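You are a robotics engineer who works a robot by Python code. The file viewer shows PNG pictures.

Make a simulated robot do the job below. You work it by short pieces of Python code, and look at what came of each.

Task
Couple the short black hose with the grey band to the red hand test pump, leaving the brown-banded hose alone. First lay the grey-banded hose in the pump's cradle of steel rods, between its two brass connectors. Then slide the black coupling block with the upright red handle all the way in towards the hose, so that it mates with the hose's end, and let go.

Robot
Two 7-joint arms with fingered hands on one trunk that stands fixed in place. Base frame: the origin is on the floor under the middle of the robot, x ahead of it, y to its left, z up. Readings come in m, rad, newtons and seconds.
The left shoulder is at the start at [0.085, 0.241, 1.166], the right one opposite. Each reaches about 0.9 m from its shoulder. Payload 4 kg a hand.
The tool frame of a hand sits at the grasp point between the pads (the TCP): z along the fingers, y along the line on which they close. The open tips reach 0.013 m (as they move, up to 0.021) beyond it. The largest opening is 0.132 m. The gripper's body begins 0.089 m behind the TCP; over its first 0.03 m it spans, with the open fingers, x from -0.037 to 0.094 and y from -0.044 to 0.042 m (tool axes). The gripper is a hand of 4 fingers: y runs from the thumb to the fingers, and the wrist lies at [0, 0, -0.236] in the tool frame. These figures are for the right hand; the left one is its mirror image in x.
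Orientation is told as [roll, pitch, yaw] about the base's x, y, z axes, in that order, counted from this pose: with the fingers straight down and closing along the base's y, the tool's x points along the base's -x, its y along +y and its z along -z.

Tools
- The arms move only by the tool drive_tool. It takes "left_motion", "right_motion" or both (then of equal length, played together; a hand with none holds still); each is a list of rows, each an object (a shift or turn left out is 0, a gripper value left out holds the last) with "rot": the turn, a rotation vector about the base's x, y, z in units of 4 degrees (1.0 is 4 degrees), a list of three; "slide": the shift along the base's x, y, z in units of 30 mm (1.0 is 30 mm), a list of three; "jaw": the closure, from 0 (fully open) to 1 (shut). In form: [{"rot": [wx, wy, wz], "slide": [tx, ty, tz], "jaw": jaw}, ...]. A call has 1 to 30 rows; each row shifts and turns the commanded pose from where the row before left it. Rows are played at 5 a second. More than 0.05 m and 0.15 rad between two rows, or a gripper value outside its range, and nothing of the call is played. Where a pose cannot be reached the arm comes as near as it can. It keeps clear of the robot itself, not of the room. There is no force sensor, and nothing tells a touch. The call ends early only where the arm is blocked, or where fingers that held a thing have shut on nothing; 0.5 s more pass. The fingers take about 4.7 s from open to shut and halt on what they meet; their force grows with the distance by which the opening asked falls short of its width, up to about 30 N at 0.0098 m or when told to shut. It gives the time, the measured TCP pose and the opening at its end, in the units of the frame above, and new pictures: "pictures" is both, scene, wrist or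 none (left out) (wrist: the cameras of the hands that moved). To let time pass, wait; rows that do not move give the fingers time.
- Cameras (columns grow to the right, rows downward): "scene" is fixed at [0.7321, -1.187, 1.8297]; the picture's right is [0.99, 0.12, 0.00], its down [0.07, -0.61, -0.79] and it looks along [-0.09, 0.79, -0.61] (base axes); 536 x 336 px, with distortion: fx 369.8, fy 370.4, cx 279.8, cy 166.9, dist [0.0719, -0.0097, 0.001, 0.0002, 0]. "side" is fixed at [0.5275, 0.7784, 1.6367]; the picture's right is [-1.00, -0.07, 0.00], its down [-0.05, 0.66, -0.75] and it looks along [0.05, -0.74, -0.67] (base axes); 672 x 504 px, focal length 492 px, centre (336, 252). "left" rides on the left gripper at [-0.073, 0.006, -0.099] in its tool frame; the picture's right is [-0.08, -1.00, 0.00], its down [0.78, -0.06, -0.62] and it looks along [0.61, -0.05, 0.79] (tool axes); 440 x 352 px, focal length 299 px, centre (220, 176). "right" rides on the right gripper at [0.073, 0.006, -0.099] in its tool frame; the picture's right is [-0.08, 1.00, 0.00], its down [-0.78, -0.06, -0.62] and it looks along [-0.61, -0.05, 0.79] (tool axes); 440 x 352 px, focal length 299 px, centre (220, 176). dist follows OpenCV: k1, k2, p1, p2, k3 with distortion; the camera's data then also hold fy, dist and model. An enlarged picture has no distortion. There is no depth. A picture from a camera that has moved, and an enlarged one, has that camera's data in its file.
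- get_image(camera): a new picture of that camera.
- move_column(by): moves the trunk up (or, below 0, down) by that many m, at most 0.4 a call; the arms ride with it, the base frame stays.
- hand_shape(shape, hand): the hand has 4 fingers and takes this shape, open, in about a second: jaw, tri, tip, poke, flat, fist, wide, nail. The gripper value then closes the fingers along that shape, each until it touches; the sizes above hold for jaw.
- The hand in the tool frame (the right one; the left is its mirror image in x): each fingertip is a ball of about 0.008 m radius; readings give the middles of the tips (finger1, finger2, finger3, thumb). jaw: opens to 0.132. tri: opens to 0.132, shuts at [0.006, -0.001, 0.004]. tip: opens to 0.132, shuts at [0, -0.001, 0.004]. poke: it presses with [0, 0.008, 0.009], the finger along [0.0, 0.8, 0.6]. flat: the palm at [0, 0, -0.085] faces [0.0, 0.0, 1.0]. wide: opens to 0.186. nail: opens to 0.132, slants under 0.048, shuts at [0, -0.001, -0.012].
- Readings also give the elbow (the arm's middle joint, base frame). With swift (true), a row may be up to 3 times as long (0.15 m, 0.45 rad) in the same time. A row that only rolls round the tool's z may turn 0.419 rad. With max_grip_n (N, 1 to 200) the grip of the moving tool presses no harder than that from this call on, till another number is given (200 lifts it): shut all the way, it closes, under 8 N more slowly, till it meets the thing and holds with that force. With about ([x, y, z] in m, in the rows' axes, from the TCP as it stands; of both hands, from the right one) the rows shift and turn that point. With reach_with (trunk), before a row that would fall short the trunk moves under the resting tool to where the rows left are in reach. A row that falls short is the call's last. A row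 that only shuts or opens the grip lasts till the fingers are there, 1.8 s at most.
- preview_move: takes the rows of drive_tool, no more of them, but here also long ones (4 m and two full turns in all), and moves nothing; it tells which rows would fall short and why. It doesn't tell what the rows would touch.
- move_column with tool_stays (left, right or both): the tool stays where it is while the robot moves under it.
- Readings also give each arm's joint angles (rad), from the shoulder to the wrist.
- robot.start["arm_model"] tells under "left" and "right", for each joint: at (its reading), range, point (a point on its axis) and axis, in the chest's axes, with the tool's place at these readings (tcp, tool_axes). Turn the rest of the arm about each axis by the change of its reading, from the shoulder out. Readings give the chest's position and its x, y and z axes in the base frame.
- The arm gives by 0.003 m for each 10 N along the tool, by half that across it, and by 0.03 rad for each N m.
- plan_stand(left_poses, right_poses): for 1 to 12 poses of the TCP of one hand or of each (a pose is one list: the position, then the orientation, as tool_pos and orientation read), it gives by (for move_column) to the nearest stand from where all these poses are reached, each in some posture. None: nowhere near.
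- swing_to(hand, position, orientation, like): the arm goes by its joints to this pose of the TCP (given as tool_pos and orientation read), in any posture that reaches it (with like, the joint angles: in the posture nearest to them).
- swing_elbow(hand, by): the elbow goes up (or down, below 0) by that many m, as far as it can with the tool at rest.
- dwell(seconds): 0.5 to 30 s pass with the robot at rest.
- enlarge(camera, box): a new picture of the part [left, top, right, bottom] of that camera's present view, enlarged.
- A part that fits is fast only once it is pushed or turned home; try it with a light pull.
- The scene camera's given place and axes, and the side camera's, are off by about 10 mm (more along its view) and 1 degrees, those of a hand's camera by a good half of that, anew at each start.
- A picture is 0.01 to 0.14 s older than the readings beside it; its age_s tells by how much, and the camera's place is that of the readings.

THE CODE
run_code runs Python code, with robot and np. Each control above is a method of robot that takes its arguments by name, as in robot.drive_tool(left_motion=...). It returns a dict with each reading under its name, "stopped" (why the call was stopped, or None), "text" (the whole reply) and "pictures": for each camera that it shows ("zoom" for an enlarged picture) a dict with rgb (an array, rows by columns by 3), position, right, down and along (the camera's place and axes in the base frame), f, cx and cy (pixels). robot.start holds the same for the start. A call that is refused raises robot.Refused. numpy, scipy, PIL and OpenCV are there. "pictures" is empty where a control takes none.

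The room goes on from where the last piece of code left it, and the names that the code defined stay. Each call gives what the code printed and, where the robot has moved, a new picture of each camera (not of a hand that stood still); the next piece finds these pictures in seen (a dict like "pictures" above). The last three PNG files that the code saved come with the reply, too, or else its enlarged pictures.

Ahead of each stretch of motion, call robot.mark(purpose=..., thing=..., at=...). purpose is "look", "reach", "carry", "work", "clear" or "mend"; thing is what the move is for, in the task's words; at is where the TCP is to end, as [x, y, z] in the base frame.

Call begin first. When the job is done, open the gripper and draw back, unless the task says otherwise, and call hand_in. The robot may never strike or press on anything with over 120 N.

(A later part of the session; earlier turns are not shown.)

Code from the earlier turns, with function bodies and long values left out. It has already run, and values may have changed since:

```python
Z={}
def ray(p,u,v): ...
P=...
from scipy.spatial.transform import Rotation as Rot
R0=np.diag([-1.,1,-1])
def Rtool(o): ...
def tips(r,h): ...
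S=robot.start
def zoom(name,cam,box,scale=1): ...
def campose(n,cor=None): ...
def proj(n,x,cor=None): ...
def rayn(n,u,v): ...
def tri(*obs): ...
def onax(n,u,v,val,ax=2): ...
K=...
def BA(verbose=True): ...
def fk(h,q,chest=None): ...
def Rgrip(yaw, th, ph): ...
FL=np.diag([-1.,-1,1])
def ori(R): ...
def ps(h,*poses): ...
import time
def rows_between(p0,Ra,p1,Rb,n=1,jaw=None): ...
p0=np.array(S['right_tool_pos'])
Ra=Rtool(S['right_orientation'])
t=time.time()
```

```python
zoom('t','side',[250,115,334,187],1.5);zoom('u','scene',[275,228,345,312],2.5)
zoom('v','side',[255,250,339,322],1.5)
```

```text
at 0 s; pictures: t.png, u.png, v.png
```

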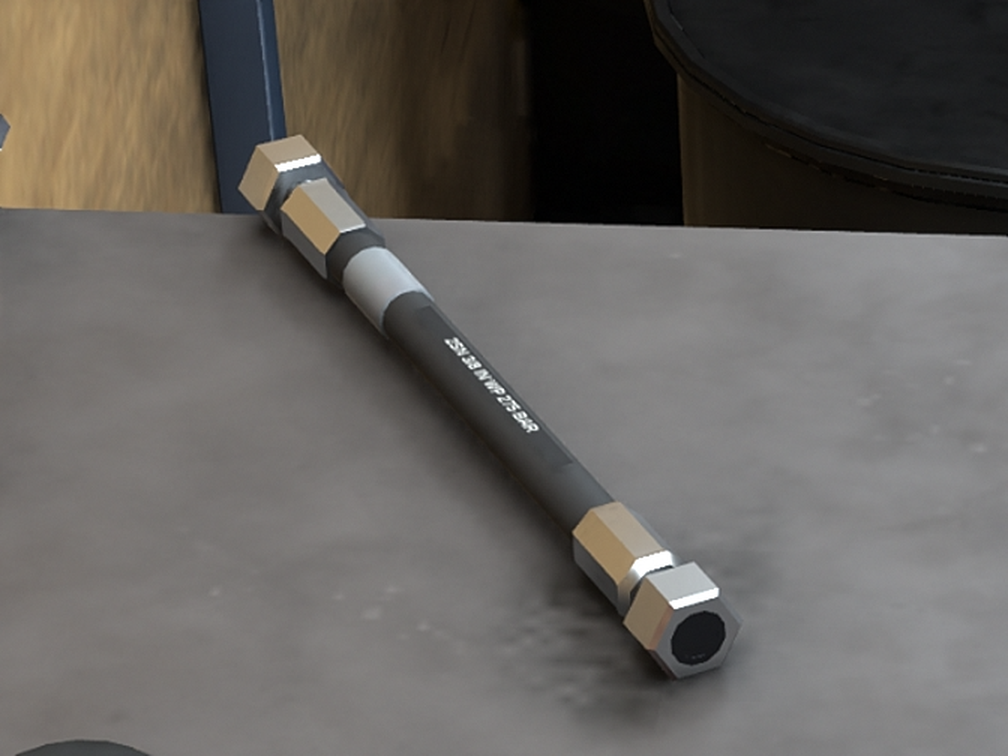

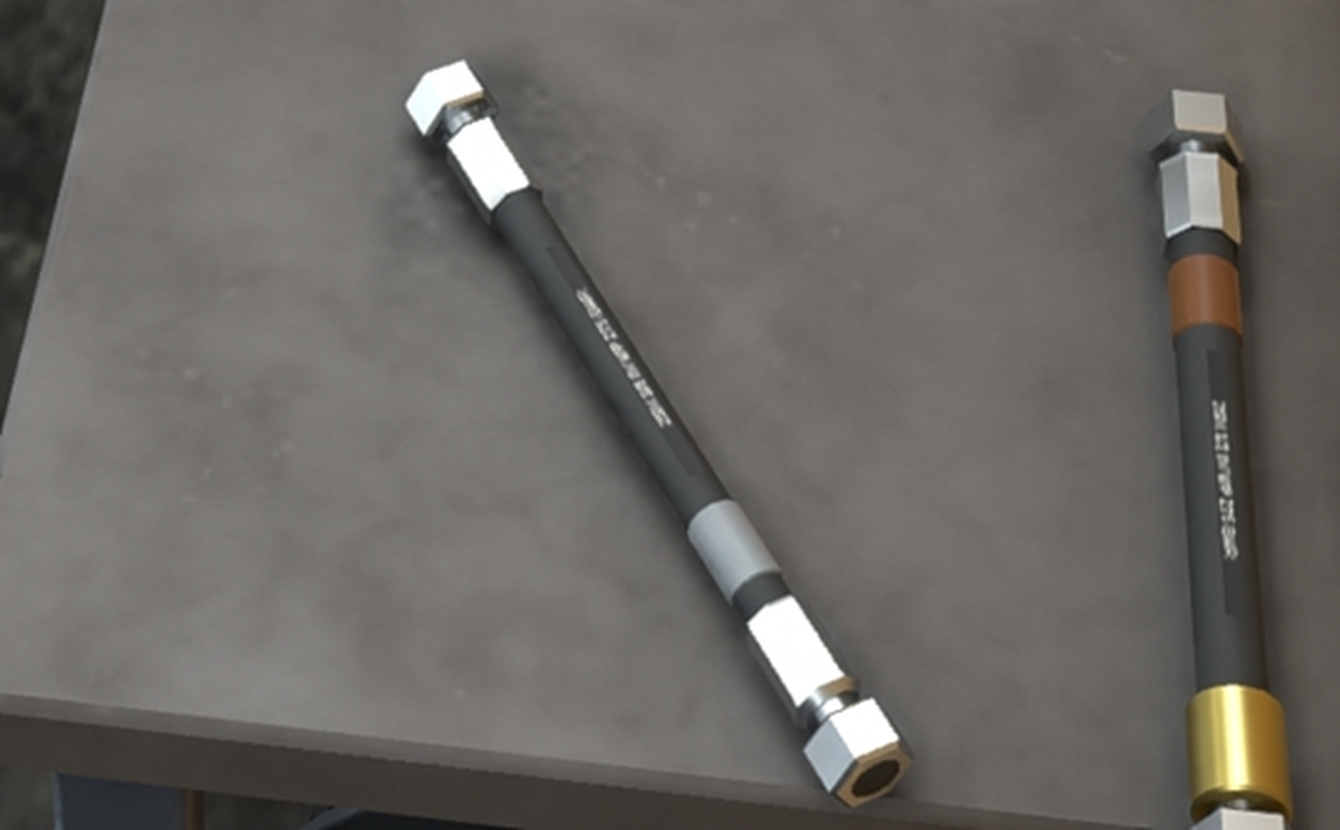

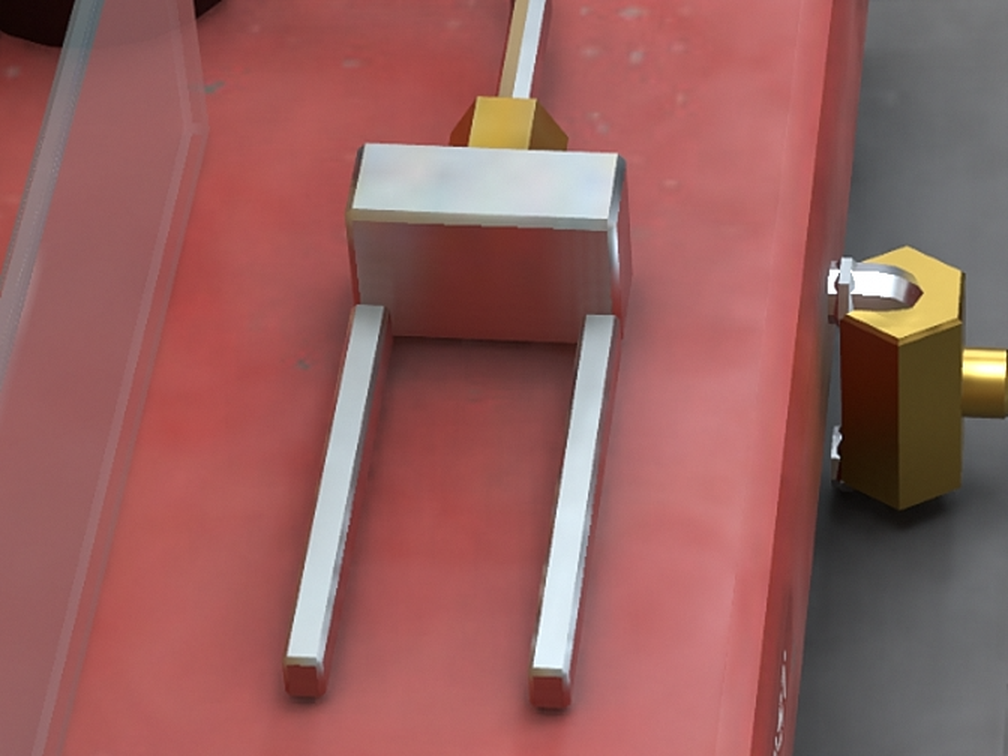

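```python
P['A top -x outer']=(('t',719,588),('u',434,69))
P['A top +x outer']=(('t',669,600),('u',465,60))
P['B top -x outer']=(('t',301,135),('u',853,757))
P['B top +x outer']=(('t',257,146),('u',897,738))
P['text A']=(('t',534,431),('u',584,292))
P['text B']=(('t',451,339),('u',664,424))
for k in ('nutA(+y)','band','brownband'): P.pop(k)
BA()
zt=np.mean([tri(*P[k])[0][2] for k in P if 'outer' in k]);print(zt)
for dz in (0.012,0.013):
    z=zt-dz
    print(z,'A',onax('t',698,637,z),'B',onax('u',876,778,z),'corners',np.linalg.norm(onax('t',741,624,z)-onax('t',652,648,z)),
      'diam',np.linalg.norm(np.array([603,394])-[650,368])/Z['u']['f']*np.dot(onax('u',626,381,z)-campose('u')[0],Z['u']['along']))
print('block foot',onax('v',485,340,0.966),onax('v',373,306,0.9742),onax('v',601,316,0.9742))
print('rod inner',onax('v',325,660,0.9742),onax('v',532,668,0.9742))
```

```text
{'scene': array([ 0.0038, -0.0004,  0.0057,  0.0069,  0.0045, -0.0136]), 'side': array([ 0.0009,  0.0014,  0.0038, -0.0016,  0.0031,  0.0035]), 'right': array([-0.0055,  0.0022, -0.0021,  0.0008, -0.005 , -0.0023]), 'left': array([ 0., -0., -0.,  0.,  0.,  0.])} 16.07369243859987
nutB(-y) [ 0.8106 -0.5759  0.9035] [0.002, 0.0021, 0.0001]
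brownnut+ [ 0.915  -0.3357  0.9038] [0.0008, 0.0016, 0.0012]
brownnut- [ 0.9133 -0.5982  0.9051] [0.0002, 0.0002]
rod -x, -y end [0.6245 0.328  0.9727] [0.0002, 0.0002]
rod +x, -y end [0.6661 0.3281 0.9729] [0.0001, 0.0001]
rod -x, +y end [0.6236 0.4109 0.9724] [0.0005, 0.0005]
rod +x, +y end [0.6655 0.4112 0.9722] [0.0003, 0.0003]
rod2 -x,+y end [0.624  0.2064 0.973 ] [0.0003, 0.0003]
rod2 +x,+y end [0.6663 0.2064 0.9734] [0.0001, 0.0001]
handle top [0.6451 0.4726 1.0563] [0.0005, 0.0005]
knob top [0.7353 0.0182 1.0995] [0.0002, 0.0007, 0.0009]
fix top -x-y [0.6237 0.1036 0.9952] [0.0002, 0.0002]
fix top +x-y [0.6696 0.1042 0.9958] [0.0001, 0.0001]
fix top -x+y [0.6234 0.12   0.9948] [0.0007, 0.0007]
fix top +x+y [0.669  0.1206 0.9953] [0.0003, 0.0003]
rail -x end [0.6331 0.417  0.9674] [0.0002, 0.0002]
rail +x end [0.6573 0.4174 0.9675] [0.0003, 0.0003]
valve [0.5414 0.0762 0.9922] [0.0003, 0.001, 0.0008]
bolt1 [ 0.6224 -0.059   0.8968] [0.0012, 0.0012]
bolt2 [ 0.844  -0.0604  0.8962] [0.0007, 0.0007]
brassfix [0.6458 0.0898 0.9858] [0.0005, 0.0016, 0.0015]
A top -x outer [ 0.6641 -0.3512  0.9125] [0.0016, 0.0016]
A top +x outer [ 0.6751 -0.3454  0.9121] [0.0003, 0.0003]
B top -x outer [ 0.8077 -0.5851  0.9129] [0.0005, 0.0005]
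B top +x outer [ 0.8195 -0.5776  0.9129] [0.0004, 0.0004]
text A [ 0.7211 -0.4322  0.9083] [0.0004, 0.0004]
text B [ 0.7494 -0.4786  0.9088] [0.0003, 0.0003]
('j', 183, 394) [0.4 2.7]
('j', 319, 400) [0.8 0.8]
('j', 454, 406) [ 4.9 -3.8]
('k', 204, 394) [-1.  -2.6]
('k', 313, 397) [-1.3 -2.1]
('k', 423, 400) [-4.1 -2.2]
('o', 217, 302) [-0.3 -0.1]
('o', 305, 75) [-0.9  0.9]
('o', 252, 224) [0.5 0.4]
('o', 276, 226) [-0.  -0.2]
('o', 326, 31) [0.2 0.3]
('o', 344, 33) [ 0.6 -0.1]
0.9125855002203704
0.9005855002203704 A [ 0.6678 -0.3465  0.9006] B [ 0.8146 -0.5828  0.9006] corners 0.02513668652599746 diam 0.016401923027868755
0.8995855002203704 A [ 0.668  -0.348   0.8996] B [ 0.8147 -0.5822  0.8996] corners 0.025171000767659015 diam 0.016419636206211934
block foot [0.6466 0.123  0.966 ] [0.6663 0.1237 0.9742] [0.625  0.1237 0.9742]
rod inner [0.6625 0.2078 0.9742] [0.6275 0.2074 0.9742]
at 0 s; pictures: none, as the robot has not moved
```

```python
robot.mark(purpose="reach",thing="grey-banded hose",at=[0.715,-0.422,0.908])
r=robot.move_column(by=-0.1);print(r['text'])
```

```text
clock: 1.3
left_tool_pos: [0.4647, 0.4, 1.1475]
left_orientation: [0.001, 0.086, 0.0]
left_opening: 0.132
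left_shape: jaw
left_fingertips: [[-0.0231, 0.0738, 0.0056], [-0.0002, 0.0737, 0.0049], [0.0232, 0.0728, 0.0045], [-0.0002, -0.0762, 0.0036]]
left_joint angles: [2.965, -0.311, -0.902, 1.693, 0.473, -1.468, 0.67]
left_elbow: [0.2821, 0.1589, 1.4049]
left hand out of reach, approached as far as the arm can: row 1 (row 1: the arm would meet the robot's body; short by 0.048 m and 0.0 rad)
right_tool_pos: [0.4475, -0.0939, 1.1674]
right_orientation: [-0.002, -0.003, 0.001]
right_opening: 0.1319
right_shape: jaw
right_fingertips: [[0.0224, 0.074, 0.0045], [0.0, 0.074, 0.0046], [-0.0228, 0.0743, 0.0044], [-0.0005, -0.0746, 0.0036]]
right_joint angles: [2.965, 0.421, 1.047, 1.775, -0.595, -1.504, -0.539]
right_elbow: [0.2716, -0.3566, 1.3987]
trunk travel left (down, up): [-0.128, 0.223]
chest position: [0.0978, 0.0009, 1.1163]
chest axes: [[0.9644, -0.0001, -0.2645], [0.0, 1.0, -0.0004], [0.2645, 0.0004, 0.9644]]
the left hand was carried 0.025 m aside
at 1 s; pictures: scene, right, left, side
```

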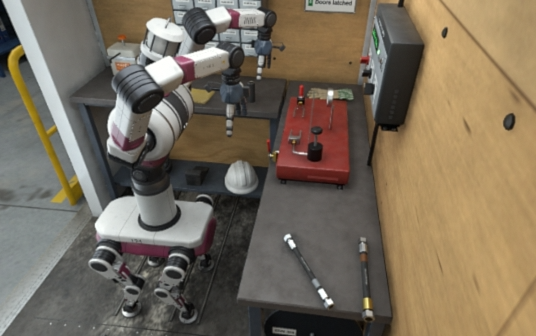

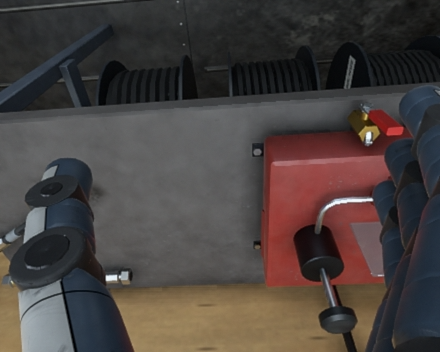

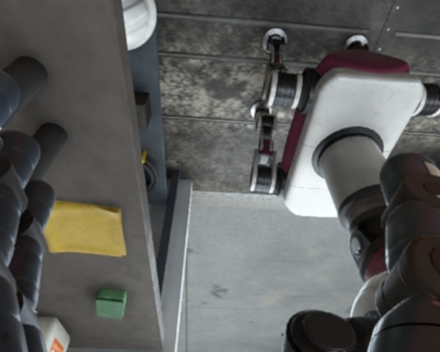

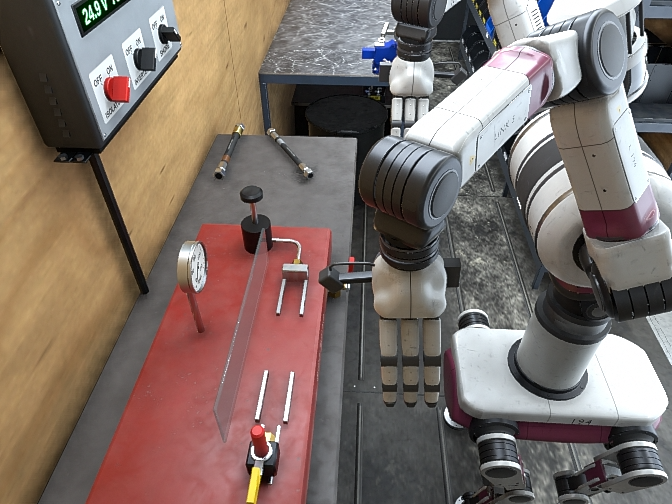

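```python
cur=r
t=time.time()
for y in (0.22,0.235,0.25):
    out=[]
    for ph in (0,5,10,15,20):
        best=None
        for th in (0,5,10,14,18,22):
            w=np.array([0.645,y,0.98])-0.236*Rgrip(0,th,ph)[:,2]
            lim=0.19+0.3175+np.sqrt(max(0,0.325**2-(w[1]+0.1)**2))
            if w[0]>lim: continue
            b=ps('right',([0.645,y,0.98],Rgrip(0,th,ph)@FL))
            if b is not None: best=(th,b,w.round(3).tolist());break
        out.append((ph,best))
    print(y,out)
print(time.time()-t)
for z in (0.7,0.80,0.908):
    print(z,[(x,ps('right',([x,-0.24,z],Rgrip(32,0,0)))) for x in np.arange(0.72,0.86,0.01).round(2).tolist()])
```

```text
0.22 [(0, None), (5, None), (10, None), (15, (10, -0.1, [0.605, 0.159, 1.204])), (20, (0, -0.1, [0.645, 0.139, 1.202]))]
0.235 [(0, None), (5, None), (10, None), (15, (18, -0.1, [0.575, 0.174, 1.197])), (20, (5, -0.1, [0.626, 0.154, 1.201]))]
0.25 [(0, None), (5, None), (10, None), (15, None), (20, (18, -0.1, [0.576, 0.169, 1.191]))]
7.990437269210815
0.7 [(0.72, -0.1), (0.73, -0.1), (0.74, -0.1), (0.75, -0.1), (0.76, -0.1), (0.77, -0.1), (0.78, -0.1), (0.79, -0.1), (0.8, -0.1), (0.81, -0.1), (0.82, None), (0.83, None), (0.84, None), (0.85, None), (0.86, None)]
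0.8 [(0.72, -0.1), (0.73, -0.1), (0.74, -0.1), (0.75, -0.1), (0.76, -0.1), (0.77, -0.1), (0.78, -0.1), (0.79, -0.1), (0.8, -0.1), (0.81, -0.1), (0.82, -0.1), (0.83, None), (0.84, None), (0.85, None), (0.86, None)]
0.908 [(0.72, -0.1), (0.73, -0.1), (0.74, -0.1), (0.75, -0.1), (0.76, -0.1), (0.77, -0.1), (0.78, -0.1), (0.79, -0.1), (0.8, -0.1), (0.81, None), (0.82, None), (0.83, None), (0.84, None), (0.85, None), (0.86, None)]
at 1 s; pictures: scene, side
```

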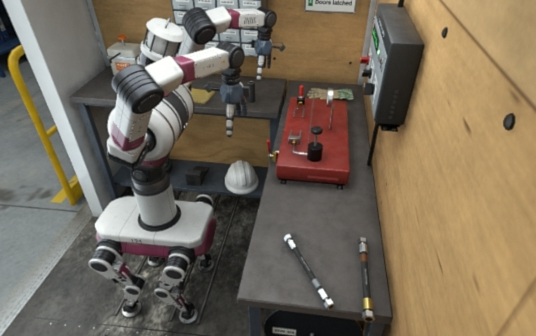

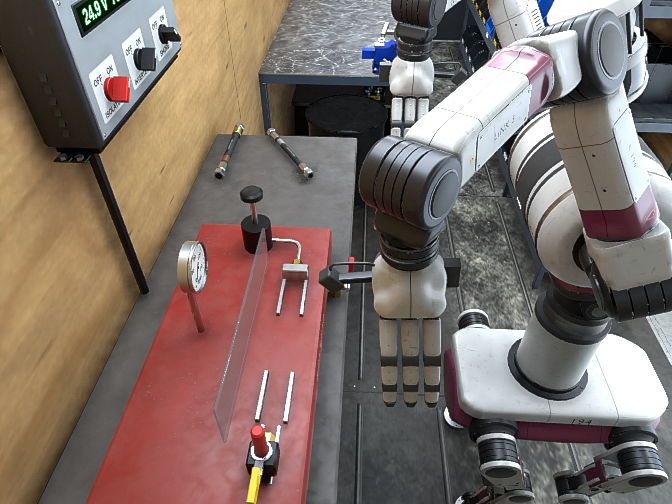

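```python
from scipy.interpolate import PchipInterpolator
from scipy.spatial.transform import Slerp,RotationSpline
def pose(h,r=None):
    r=r or cur;return np.array(r[h+'_tool_pos']),Rtool(r[h+'_orientation'])
def E(rx,ry,rz): return Rtool(np.radians([rx,ry,rz]))
def chain(start,wps,n=2):
    out=[];p,R=start
    for q,Q in wps:
        out+=rows_between(p,R,q,Q,n);p,R=np.array(q,float),Q
    return out
HA=np.array([0.6685,-0.3472,0.9015]);HB=np.array([0.8142,-0.5822,0.9015]);hu=(HB-HA)/np.linalg.norm(HB-HA);HC=(HA+HB)/2
yawp=np.degrees(np.arctan2(hu[1],hu[0]));G=HC-0.045*hu;print(yawp,G,np.linalg.norm(HB-HA))
L0=pose('left')
for hx,hy,hz,rr,rl in((0.6,-0.08,1.15,60,-60),(0.6,-0.12,1.14,70,-50),(0.57,-0.02,1.15,75,-45)):
  for yl in (90,-90):
    Hr=np.array([hx,hy,hz]);Hl=Hr+[0.062,0,0];Rr=E(rr,0,0);Rl=E(rl,0,0)
    rw=[(G+[0,0,0.06],E(0,0,yawp)),(G+[0,0,0.005],E(0,0,yawp)),(G+[0,0,0.08],E(0,0,yawp)),(Hr,Rr),(Hr,Rr),(Hr-0.1*Rr[:,2],Rr),(Hr-0.1*Rr[:,2],Rr),(Hr-0.1*Rr[:,2],Rr),(Hr-0.1*Rr[:,2],Rr),(Hr-0.1*Rr[:,2],Rr),(Hr-0.1*Rr[:,2],Rr)]
    lw=[L0,L0,L0,(Hl-0.07*Rl[:,2],Rl),(Hl,Rl),(Hl,Rl),([0.645,0.265,1.1],E(0,0,yl)),([0.645,0.265,0.98],E(0,0,yl)),([0.645,0.3,1.1],E(0,0,yl)),([0.645,0.47,1.1],E(0,0,0)),([0.645,0.43,1.03],E(0,0,0))]
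    print(hx,hy,hz,rr,rl,yl,robot.preview_move(right_motion=chain(pose('right'),rw),left_motion=chain(L0,lw))['text'].split('fingertips')[0])
```

```text
-58.201087175705574 [ 0.7176 -0.4265  0.9015] 0.27650224230555537
0.6 -0.08 1.15 60 -60 90 left hand would fall short: row 7, 8, 9, 10, 11, 12, 13 (row 7: the arm would meet the robot's body; short by 0.206 m and 0.471 rad; another posture of the arm reaches the last pose; with reach_with the robot looks for a place from which the rows are in reach)
left 
0.6 -0.08 1.15 60 -60 -90 left hand would fall short: row 7, 8, 9, 10, 11, 12, 13, 14 (row 7: the arm would meet the robot's body; short by 0.206 m and 0.471 rad; another posture of the arm reaches the last pose; with reach_with the robot looks for a place from which the rows are in reach)
left 
0.6 -0.12 1.14 70 -50 90 left hand would fall short: row 7, 8, 9, 10, 11, 12, 13, 14 (row 7: the arm would meet the robot's body; short by 0.247 m and 0.436 rad; another posture of the arm reaches the last pose; with reach_with the robot looks for a place from which the rows are in reach)
left 
0.6 -0.12 1.14 70 -50 -90 left hand would fall short: row 7, 8, 9, 10, 11, 12, 13, 14 (row 7: the arm would meet the robot's body; short by 0.247 m and 0.436 rad; another posture of the arm reaches the last pose; with reach_with the robot looks for a place from which the rows are in reach)
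left 
0.57 -0.02 1.15 75 -45 90 left hand would fall short: row 7, 8, 9, 10, 11, 12, 13, 14 (row 7: the arm would meet the robot's body; short by 0.195 m and 0.384 rad; another posture of the arm reaches the last pose; with reach_with the robot looks for a place from which the rows are in reach)
left 
0.57 -0.02 1.15 75 -45 -90 left hand would fall short: row 7, 8, 9, 10, 11, 12, 13, 14 (row 7: the arm would meet the robot's body; short by 0.195 m and 0.384 rad; another posture of the arm reaches the last pose; with reach_with the robot looks for a place from which the rows are in reach)
left
at 1 s; pictures: scene, side
```

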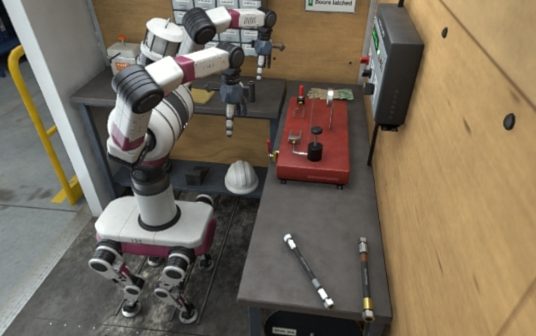

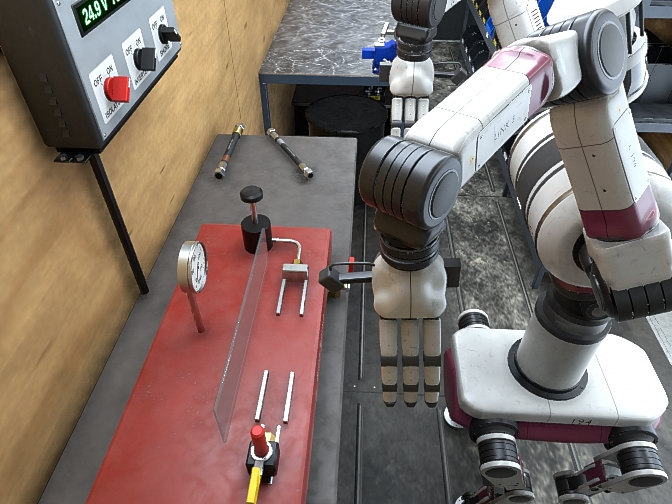

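```python
def short(t): return ' | '.join(l for l in t.split('\n') if 'fingertips' not in l)
Hr=np.array([0.6,-0.08,1.15]);Hl=Hr+[0.062,0,0];Rr=E(60,0,0);Rl=E(-60,0,0)
for w1,e1 in (([0.56,0.40,1.15],(0,0,0)),([0.62,0.36,1.15],(-10,0,0)),([0.56,0.33,1.15],(-30,0,0)),([0.52,0.30,1.15],(-45,0,0)),([0.58,0.27,1.15],(-45,0,0)),([0.60,0.30,1.15],(-30,-10,0)),([0.55,0.2,1.16],(-60,0,0))):
    lw=[(w1,E(*e1)),(Hl-0.07*Rl[:,2],Rl),(Hl,Rl),([0.645,0.265,1.1],E(0,0,-90)),([0.645,0.265,0.98],E(0,0,-90)),([0.645,0.3,1.1],E(0,0,-90)),([0.645,0.47,1.1],E(0,0,0)),([0.645,0.43,1.03],E(0,0,0))]
    print(w1,e1,short(robot.preview_move(left_motion=chain(L0,lw,3))['text']))
```

```text
[0.56, 0.4, 1.15] (0, 0, 0) every row is in reach
[0.62, 0.36, 1.15] (-10, 0, 0) every row is in reach
[0.56, 0.33, 1.15] (-30, 0, 0) every row is in reach
[0.52, 0.3, 1.15] (-45, 0, 0) every row is in reach
[0.58, 0.27, 1.15] (-45, 0, 0) every row is in reach
[0.6, 0.3, 1.15] (-30, -10, 0) every row is in reach
[0.55, 0.2, 1.16] (-60, 0, 0) every row is in reach
at 1 s; pictures: scene, side
```

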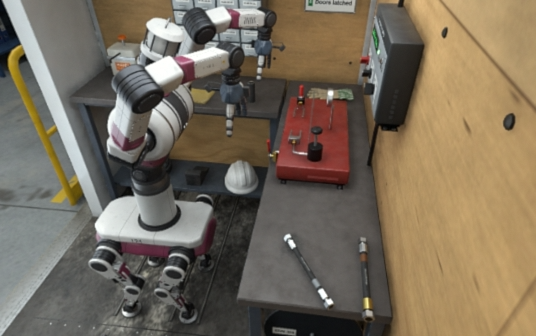

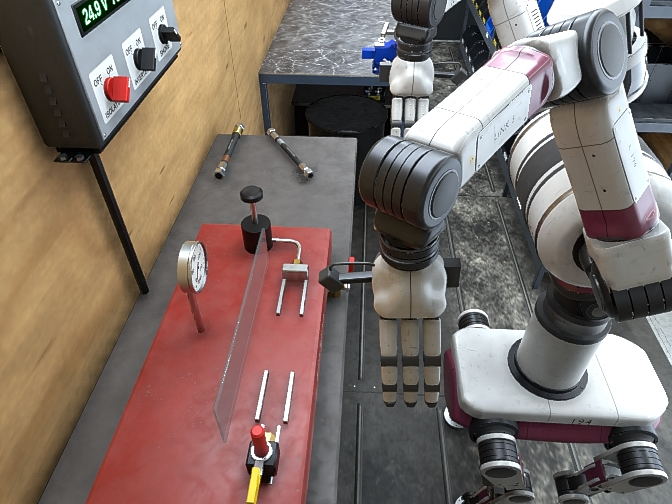

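```python
def path(start,wps,n,jaw=None,ret=False,ramp=0.25):
    Ps=np.array([start[0]]+[w[0] for w in wps],float);Rs=[start[1]]+[w[1] for w in wps]
    rv=np.array([Rot.from_matrix(R@Rs[0].T).as_rotvec() for R in Rs])
    seg=[max(1e-5,np.hypot(np.linalg.norm(Ps[i+1]-Ps[i]),0.25*Rot.from_matrix(Rs[i+1]@Rs[i].T).magnitude())) for i in range(len(wps))]
    s=np.r_[0,np.cumsum(seg)];s/=s[-1]
    f=PchipInterpolator(s,np.c_[Ps,rv])
    t=(np.arange(n)+.5)/n;v=np.minimum(1,np.minimum(t,1-t)/ramp);u=np.r_[0,np.cumsum(v)];u/=u[-1]
    X=f(u);poses=[(x[:3],Rot.from_rotvec(x[3:]).as_matrix()@Rs[0]) for x in X]
    rows=[]
    for i in range(n):
        r=rows_between(*poses[i],*poses[i+1])[0]
        if jaw is not None: r['jaw']=float(jaw if np.isscalar(jaw) else jaw[i])
        rows.append(r)
    return (rows,poses) if ret else rows
def peak(rows): return round(max(np.linalg.norm(r['slide']) for r in rows)*.03,4),round(float(np.radians(4*max(np.linalg.norm(r['rot']) for r in rows))),3)
def J(op): return 1-op/0.132
def go(**k):
    global cur
    cur=robot.drive_tool(**k);print(cur['text']);return cur
Rp=E(0,0,yawp)
rows=path(pose('right'),[(G+[-0.05,0.06,0.12],E(0,0,yawp*.85)),(G+[0,0,0.055],Rp)],19,J(0.05));print(peak(rows))
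pv=robot.preview_move(right_motion=rows)['text'];print(short(pv))
if 'every row' in pv:
    robot.mark(purpose="reach",thing="grey-banded hose",at=(G+[0,0,0.005]).tolist())
    go(right_motion=rows)
    zoom('w','side',[240,100,345,190],1.5);zoom('x','scene',[265,215,355,312],2);zoom('y','right',[0,0,440,352],2)
```

```text
(np.float64(0.0337), 0.083)
every row is in reach
clock: 5.6
left_tool_pos: [0.4673, 0.3992, 1.1463]
left_orientation: [0.0, 0.089, 0.0]
left_opening: 0.132
left_shape: jaw
left_fingertips: [[-0.0231, 0.0738, 0.0056], [-0.0002, 0.0737, 0.0049], [0.0232, 0.0728, 0.0045], [-0.0002, -0.0762, 0.0036]]
left_joint angles: [2.964, -0.311, -0.901, 1.693, 0.473, -1.468, 0.672]
left_elbow: [0.2821, 0.1589, 1.4049]
right_tool_pos: [0.7202, -0.4269, 0.9524]
right_orientation: [0.003, 0.005, -1.013]
right_opening: 0.05
right_shape: jaw
right_fingertips: [[0.0227, 0.0325, 0.0053], [0.0004, 0.033, 0.0053], [-0.0225, 0.0334, 0.0048], [-0.0002, -0.036, 0.0038]]
right_joint angles: [2.215, 0.59, 0.86, 0.761, -0.995, -1.48, -0.524]
right_elbow: [0.4056, -0.4135, 1.2046]
right joints allow a turn about the tool's z of: [3.665, -2.443]
trunk travel left (down, up): [-0.128, 0.223]
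chest position: [0.0984, -0.0005, 1.117]
chest axes: [[0.9639, 0.0, -0.2663], [0.0, 1.0, 0.0], [0.2663, 0.0, 0.9639]]
at 6 s; pictures: scene, right, side, w.png, x.png, y.png
```

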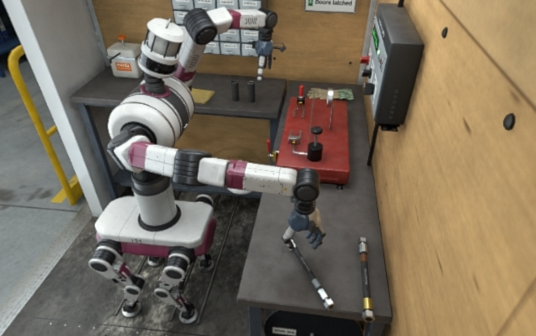

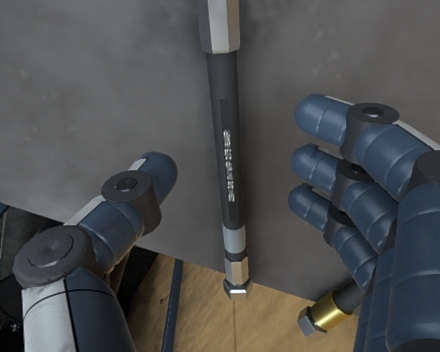

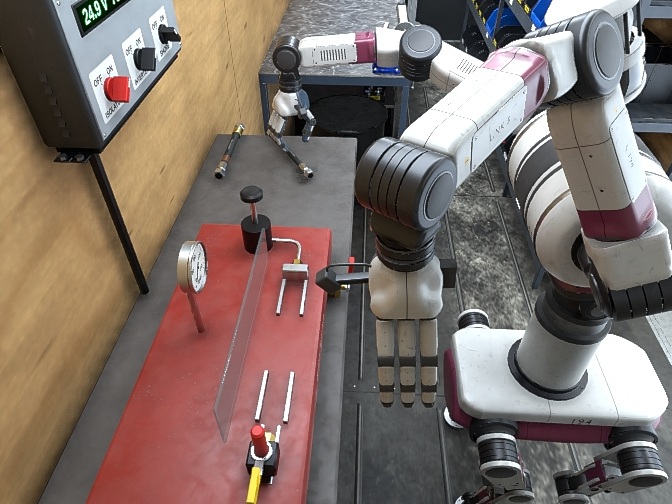

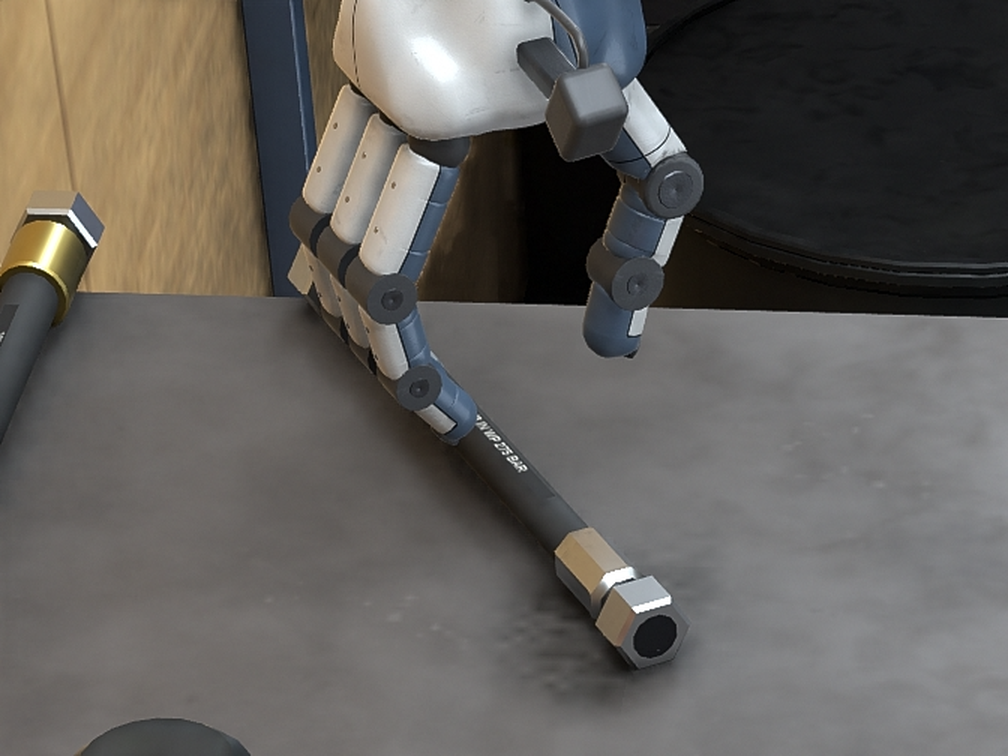

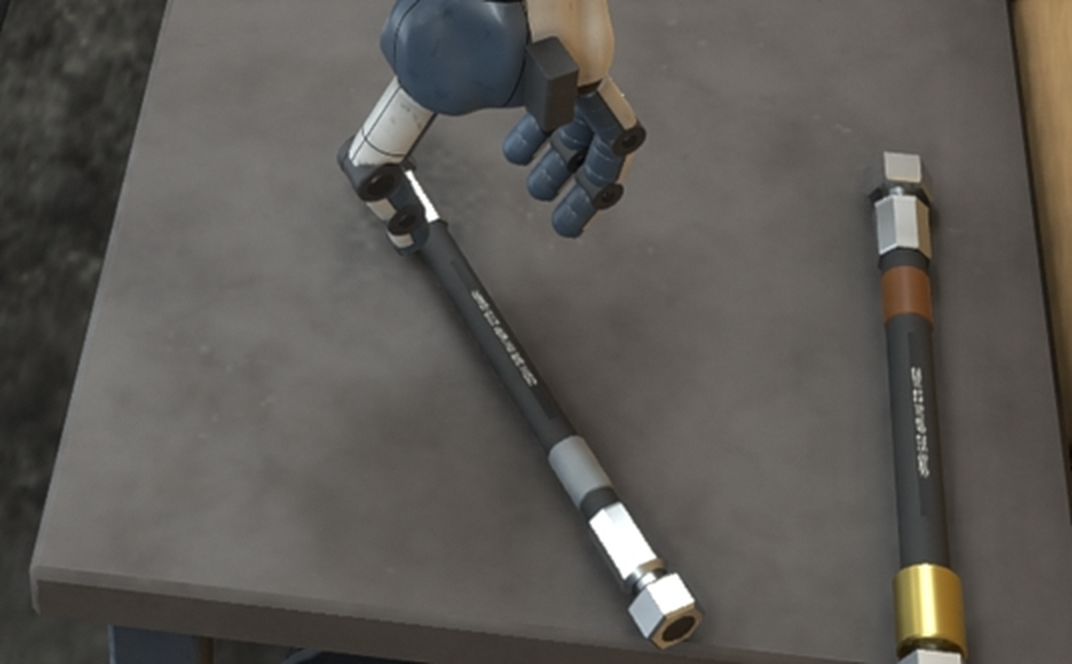

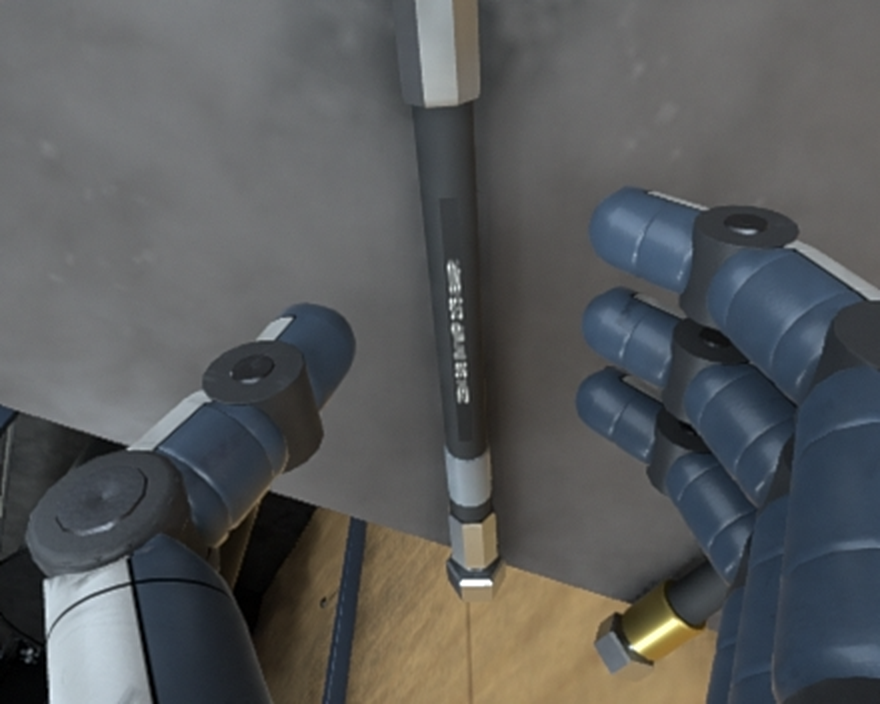

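```python
T=tips(cur,'right')
K+=[(T[0],('y',630,228)),(T[1],('y',619,323)),(T[2],('y',608,398)),(T[3],('y',314,344)),(T[0],('w',453,414)),(T[3],('w',610,332)),(T[0],('x',520,148)),(T[1],('x',544,183)),(T[2],('x',569,219))]*2
P['text A']+=(('y',454,262),);P['text B']+=(('y',462,402),)
P['B top -x outer']+=(('y',464,600),);P['B top +x outer']+=(('y',492,600),)
P['A top -x outer']=(('t',719,588),('u',432,74))
P['brownnut-']+=(('y',625,645),)
BA()
for uv in((672,185),(632,285),(704,185)): 
    o,dd=rayn('w',*uv);p,R=pose('right');o=R.T@(o-p);dd=R.T@dd;print('thumb',o+dd*(0.011-o[0])/dd[0])
for uv in((392,298),(419,388),(368,298)): 
    o,dd=rayn('w',*uv);p,R=pose('right');o=R.T@(o-p);dd=R.T@dd;print('finger',o+dd*(0.033-o[0])/dd[0])
```

```text
{'scene': array([ 0.0075,  0.0042, -0.0081,  0.0074,  0.0012, -0.0079]), 'side': array([-0.0026, -0.0009, -0.0011, -0.0067,  0.0073, -0.001 ]), 'right': array([-0.0049, -0.0012, -0.0028,  0.0019, -0.0055,  0.0026]), 'left': array([-0., -0., -0.,  0.,  0., -0.])} 26.344768094351682
nutB(-y) [ 0.8111 -0.5813  0.8947] [0.0022, 0.0018, 0.0006]
brownnut+ [ 0.9169 -0.3388  0.8957] [0.0015, 0.0018, 0.0012]
brownnut- [ 0.9151 -0.6033  0.8948] [0.0007, 0.0008, 0.0004]
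rod -x, -y end [0.6243 0.3296 0.9693] [0.0002, 0.0002]
rod +x, -y end [0.6663 0.3298 0.9692] [0.0001, 0.0001]
rod -x, +y end [0.6234 0.4131 0.9691] [0.0005, 0.0005]
rod +x, +y end [0.6658 0.4135 0.9686] [0.0004, 0.0004]
rod2 -x,+y end [0.6237 0.2074 0.9694] [0.0003, 0.0003]
rod2 +x,+y end [0.6664 0.2073 0.9694] [0.0002, 0.0002]
handle top [0.6458 0.475  1.0538] [0.0004, 0.0004]
knob top [0.7364 0.0187 1.0959] [0.0007, 0.0007, 0.0011]
fix top -x-y [0.6235 0.1039 0.9916] [0.0002, 0.0002]
fix top +x-y [0.6698 0.1045 0.9918] [0.0001, 0.0001]
fix top -x+y [0.6232 0.1204 0.9911] [0.0007, 0.0007]
fix top +x+y [0.6692 0.1209 0.9913] [0.0004, 0.0004]
rail -x end [0.633  0.4192 0.964 ] [0.0001, 0.0001]
rail +x end [0.6575 0.4196 0.9639] [0.0004, 0.0004]
valve [0.5401 0.0774 0.9892] [0.0006, 0.0008, 0.001]
bolt1 [ 0.6214 -0.0579  0.8905] [0.0016, 0.0016]
bolt2 [ 0.8457 -0.0603  0.8892] [0.0013, 0.0013]
brassfix [0.6454 0.091  0.982 ] [0.0011, 0.0022, 0.0022]
A top -x outer [ 0.6632 -0.3553  0.9049] [0.0011, 0.0011]
A top +x outer [ 0.6744 -0.3481  0.9054] [0.0001, 0.0001]
B top -x outer [ 0.8084 -0.5899  0.9037] [0.0004, 0.0004, 0.0002]
B top +x outer [ 0.8201 -0.5828  0.9039] [0.0005, 0.0002, 0.0005]
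text A [ 0.7212 -0.4358  0.9009] [0.0006, 0.0001, 0.0006]
text B [ 0.7495 -0.4826  0.9009] [0.0003, 0.0004, 0.0003]
('j', 183, 394) [-0.3 -3.8]
('j', 319, 400) [-1.7 -5.3]
('j', 454, 406) [ 0.7 -9.4]
('k', 204, 394) [-0.  -5.8]
('k', 313, 397) [-0.9 -4.7]
('k', 423, 400) [-4.3 -4.3]
('o', 217, 302) [ 1.3 -1.6]
('o', 305, 75) [-0.9  1.8]
('o', 252, 224) [ 1.4 -0.1]
('o', 276, 226) [ 0.7 -0.9]
('o', 326, 31) [-0.1  1.5]
('o', 344, 33) [0.2 1. ]
('y', 630, 228) [ 3.3 -4.1]
('y', 619, 323) [ 4.9 -4.2]
('y', 608, 398) [8.1 0.8]
('y', 314, 344) [-6.2  1.9]
('w', 453, 414) [-0.6  2.7]
('w', 610, 332) [2.5 0.8]
('x', 520, 148) [0.2 2.3]
('x', 544, 183) [0.7 1.2]
('x', 569, 219) [1.5 0.3]
('y', 630, 228) [ 3.3 -4.1]
('y', 619, 323) [ 4.9 -4.2]
('y', 608, 398) [8.1 0.8]
('y', 314, 344) [-6.2  1.9]
('w', 453, 414) [-0.6  2.7]
('w', 610, 332) [2.5 0.8]
('x', 520, 148) [0.2 2.3]
('x', 544, 183) [0.7 1.2]
('x', 569, 219) [1.5 0.3]
thumb [ 0.011  -0.0541 -0.0504]
thumb [ 0.011  -0.0386 -0.0184]
thumb [ 0.011  -0.0657 -0.0476]
finger [ 0.033   0.0541 -0.0476]
finger [ 0.033   0.0474 -0.0143]
finger [ 0.033   0.0621 -0.0496]
at 6 s; pictures: none, as the robot has not moved
```

```python
HA=np.array([0.6688,-0.3517,0.893]);HB=np.array([0.8142,-0.5863,0.893]);hu=(HB-HA)/np.linalg.norm(HB-HA);HC=(HA+HB)/2
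p,R=pose('right')
for uv in ((443,110),(455,280),(467,455)): print(R.T@(onax('y',*uv,0.893)-p))
G=HC-0.043*hu;print(G,R.T@(G-p))
tg=G+0.001*Rp[:,1]+[0,0,0.004]
robot.mark(purpose="reach",thing="grey-banded hose",at=tg.tolist())
go(right_motion=path(pose('right'),[(tg,Rp)],7,J(0.036)))
zoom('w2','side',[250,110,334,187],1.5);zoom('x2','scene',[275,228,345,312],2);zoom('y2','right',[0,0,440,352],2)
```

```text
[ 0.0314 -0.0035  0.0595]
[-0.0195 -0.004   0.0593]
[-0.0987 -0.0047  0.0589]
[ 0.7188 -0.4325  0.893 ] [-0.0043 -0.0043  0.0594]
clock: 7.3
left_tool_pos: [0.4673, 0.3992, 1.1462]
left_orientation: [0.0, 0.089, 0.0]
left_opening: 0.132
left_shape: jaw
left_fingertips: [[-0.0231, 0.0738, 0.0056], [-0.0002, 0.0737, 0.0049], [0.0232, 0.0728, 0.0045], [-0.0002, -0.0762, 0.0036]]
left_joint angles: [2.964, -0.311, -0.901, 1.693, 0.473, -1.468, 0.672]
left_elbow: [0.2821, 0.1589, 1.4049]
right_tool_pos: [0.7207, -0.4313, 0.8961]
right_orientation: [-0.003, -0.003, -1.024]
right_opening: 0.0351
right_shape: jaw
right_fingertips: [[0.0228, 0.0258, 0.0052], [0.0008, 0.0258, 0.005], [-0.0234, 0.0257, 0.0044], [0.0002, -0.0275, 0.0042]]
right_joint angles: [2.147, 0.606, 0.829, 0.805, -0.993, -1.37, -0.504]
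right_elbow: [0.4064, -0.4157, 1.1809]
right joints allow a turn about the tool's z of: [3.665, -2.443]
trunk travel left (down, up): [-0.128, 0.223]
chest position: [0.0985, -0.0005, 1.117]
chest axes: [[0.9638, 0.0, -0.2665], [0.0, 1.0, 0.0], [0.2665, 0.0, 0.9638]]
at 7 s; pictures: scene, right, side, w2.png, x2.png, y2.png
```

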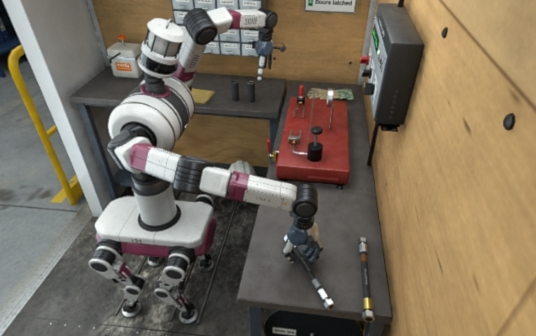

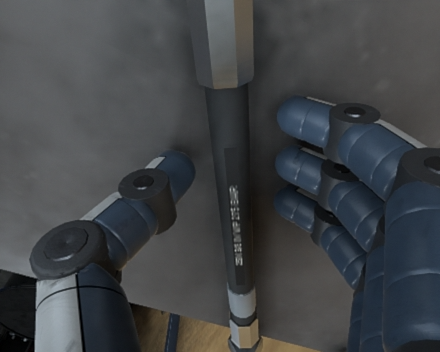

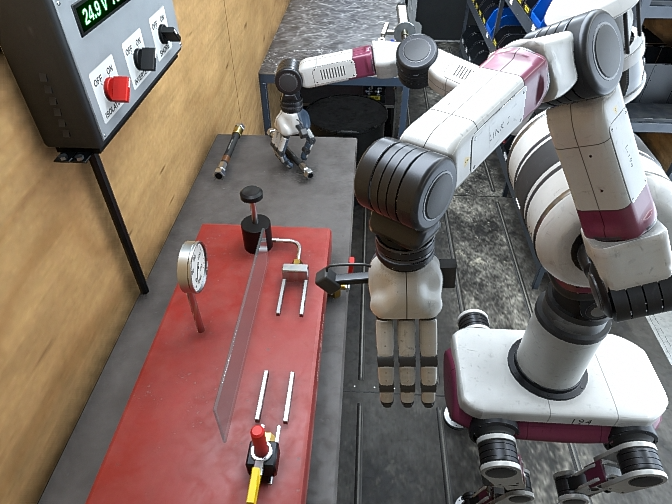

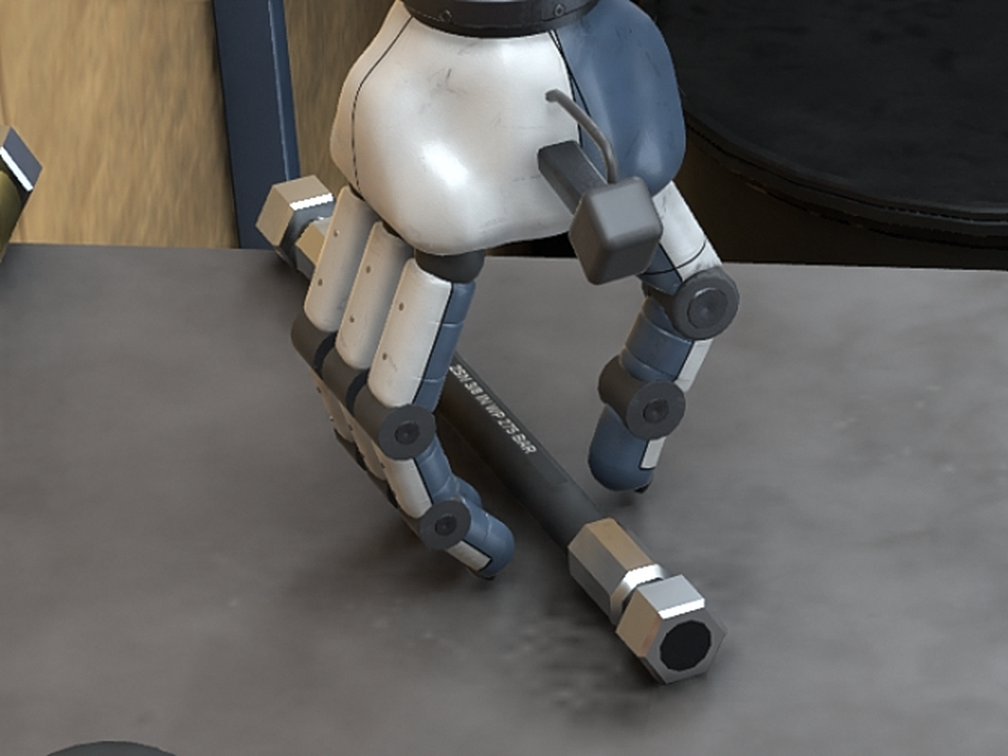

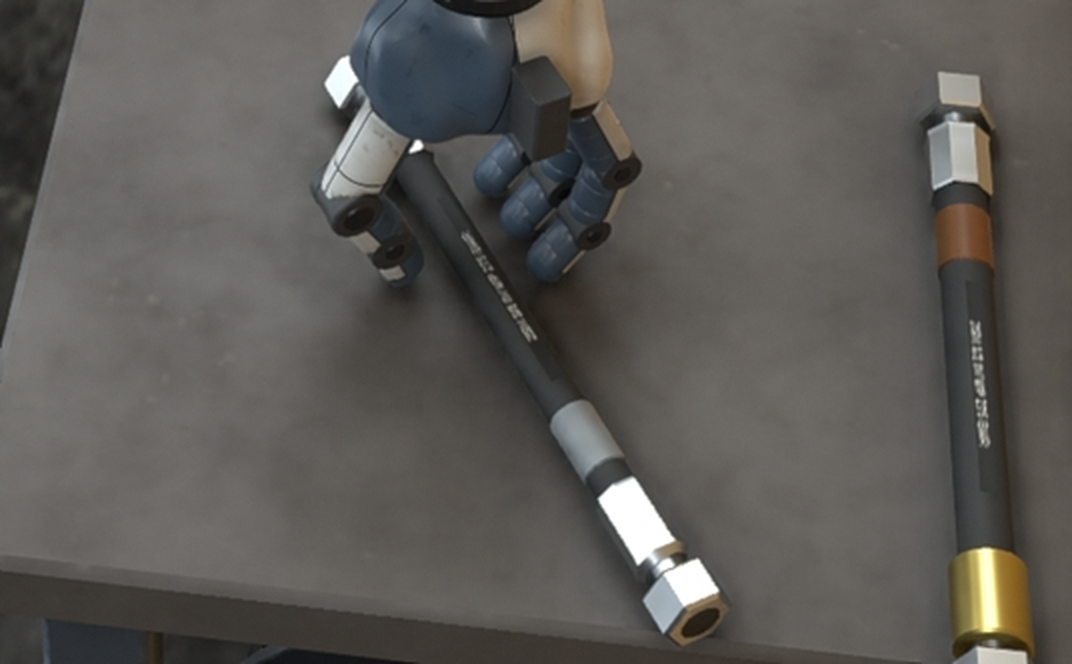

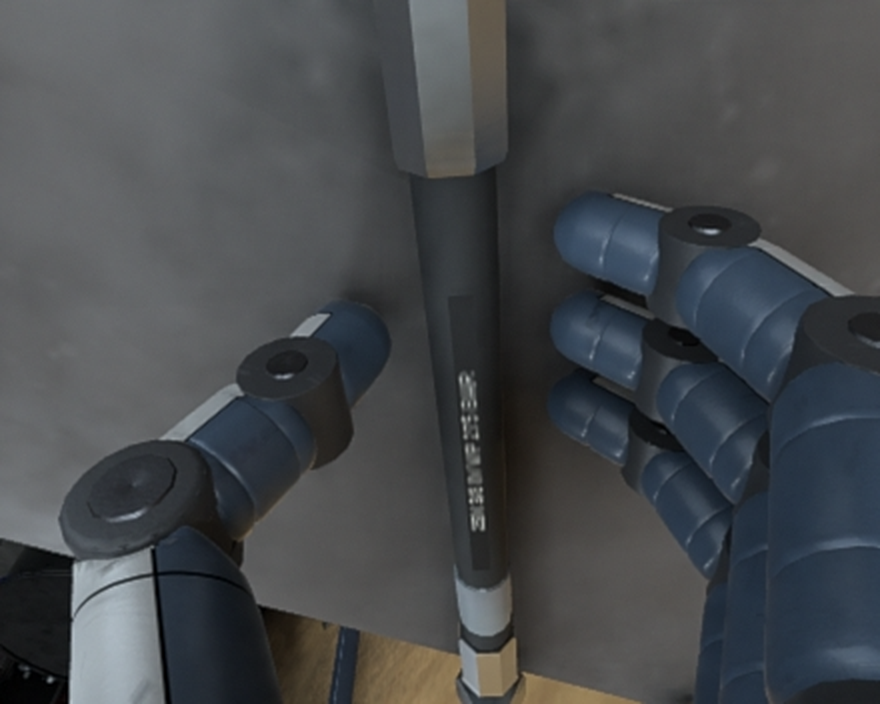

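```python
T=tips(cur,'right')
K+=[(T[0],('y2',594,232)),(T[1],('y2',587,327)),(T[2],('y2',579,402)),(T[3],('y2',349,340)),(T[0],('w2',486,548)),(T[3],('w2',619,461)),(T[0],('x2',493,178)),(T[1],('x2',519,218)),(T[2],('x2',547,262))]
P['text A']+=(('y2',467,372),);P['text B']+=(('y2',478,530),)
BA(False);p,R=pose('right')
for k in ('text A','text B'): print(k,tri(*P[k]),R.T@(tri(*P[k])[0]-p))
go(right_motion=[{'jaw':1.0},{'jaw':1.0}])
if 0.008<cur['right_opening']<0.02:
    robot.mark(purpose="carry",thing="grey-banded hose",at=[0.6,-0.08,1.15])
    p,R=pose('right')
    go(right_motion=path((p,R),[(p+[0,0,0.04],R)],5))
zoom('w3','side',[240,100,345,190],1.5);zoom('x3','scene',[265,215,355,312],2);zoom('y3','right',[0,0,440,352],2)
```

```text
{'scene': array([ 0.0068,  0.0042, -0.009 ,  0.0074,  0.0019, -0.0088]), 'side': array([-0.0023, -0.0011, -0.0018, -0.0071,  0.0068, -0.0004]), 'right': array([-0.005 , -0.0012, -0.0032,  0.0017, -0.0047,  0.0027]), 'left': array([-0., -0.,  0.,  0., -0., -0.])} 28.648367015931832
text A (array([ 0.7215, -0.4356,  0.9005]), [0.0006, 0.0001, 0.0005, 0.0005]) [-0.0041 -0.0015 -0.0044]
text B (array([ 0.7499, -0.4825,  0.9007]), [0.0002, 0.0004, 0.0004, 0.0005]) [-0.059  -0.0017 -0.0044]
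clock: 9.3
left_tool_pos: [0.4674, 0.3992, 1.1462]
left_orientation: [0.0, 0.089, 0.0]
left_opening: 0.132
left_shape: jaw
left_fingertips: [[-0.0231, 0.0738, 0.0056], [-0.0002, 0.0737, 0.0049], [0.0232, 0.0728, 0.0045], [-0.0002, -0.0762, 0.0036]]
left_joint angles: [2.964, -0.311, -0.901, 1.693, 0.473, -1.468, 0.672]
left_elbow: [0.2821, 0.1589, 1.4049]
right_tool_pos: [0.7205, -0.4314, 0.896]
right_orientation: [-0.003, -0.003, -1.024]
right_opening: 0.0116
right_shape: jaw
right_fingertips: [[0.0233, 0.0134, 0.0048], [0.0003, 0.0134, 0.0038], [-0.0235, 0.0133, 0.0048], [0.0004, -0.0132, 0.0022]]
right_joint angles: [2.147, 0.607, 0.829, 0.806, -0.993, -1.368, -0.504]
right_elbow: [0.4064, -0.4157, 1.1809]
right joints allow a turn about the tool's z of: [3.665, -2.443]
trunk travel left (down, up): [-0.128, 0.223]
chest position: [0.0985, -0.0006, 1.1169]
chest axes: [[0.9638, 0.0, -0.2666], [0.0, 1.0, 0.0001], [0.2666, -0.0001, 0.9638]]
clock: 10.6
left_tool_pos: [0.4675, 0.399, 1.1462]
left_orientation: [0.0, 0.089, 0.0]
left_opening: 0.132
left_shape: jaw
left_fingertips: [[-0.0231, 0.0738, 0.0056], [-0.0002, 0.0737, 0.0049], [0.0232, 0.0728, 0.0045], [-0.0002, -0.0762, 0.0036]]
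left_joint angles: [2.964, -0.311, -0.901, 1.693, 0.473, -1.468, 0.672]
left_elbow: [0.2821, 0.1589, 1.4049]
right_tool_pos: [0.7203, -0.4317, 0.9381]
right_orientation: [-0.001, 0.001, -1.023]
right_opening: 0.0115
right_shape: jaw
right_fingertips: [[0.0233, 0.0134, 0.0048], [0.0003, 0.0134, 0.0038], [-0.0235, 0.0133, 0.0048], [0.0004, -0.0132, 0.0022]]
right_joint angles: [2.204, 0.59, 0.822, 0.766, -0.974, -1.445, -0.525]
right_elbow: [0.4028, -0.4117, 1.1969]
right joints allow a turn about the tool's z of: [3.665, -2.443]
trunk travel left (down, up): [-0.128, 0.223]
chest position: [0.0987, -0.0007, 1.117]
chest axes: [[0.9638, 0.0001, -0.2667], [0.0, 1.0, 0.0002], [0.2667, -0.0002, 0.9638]]
at 11 s; pictures: scene, right, side, w3.png, x3.png, y3.png
```

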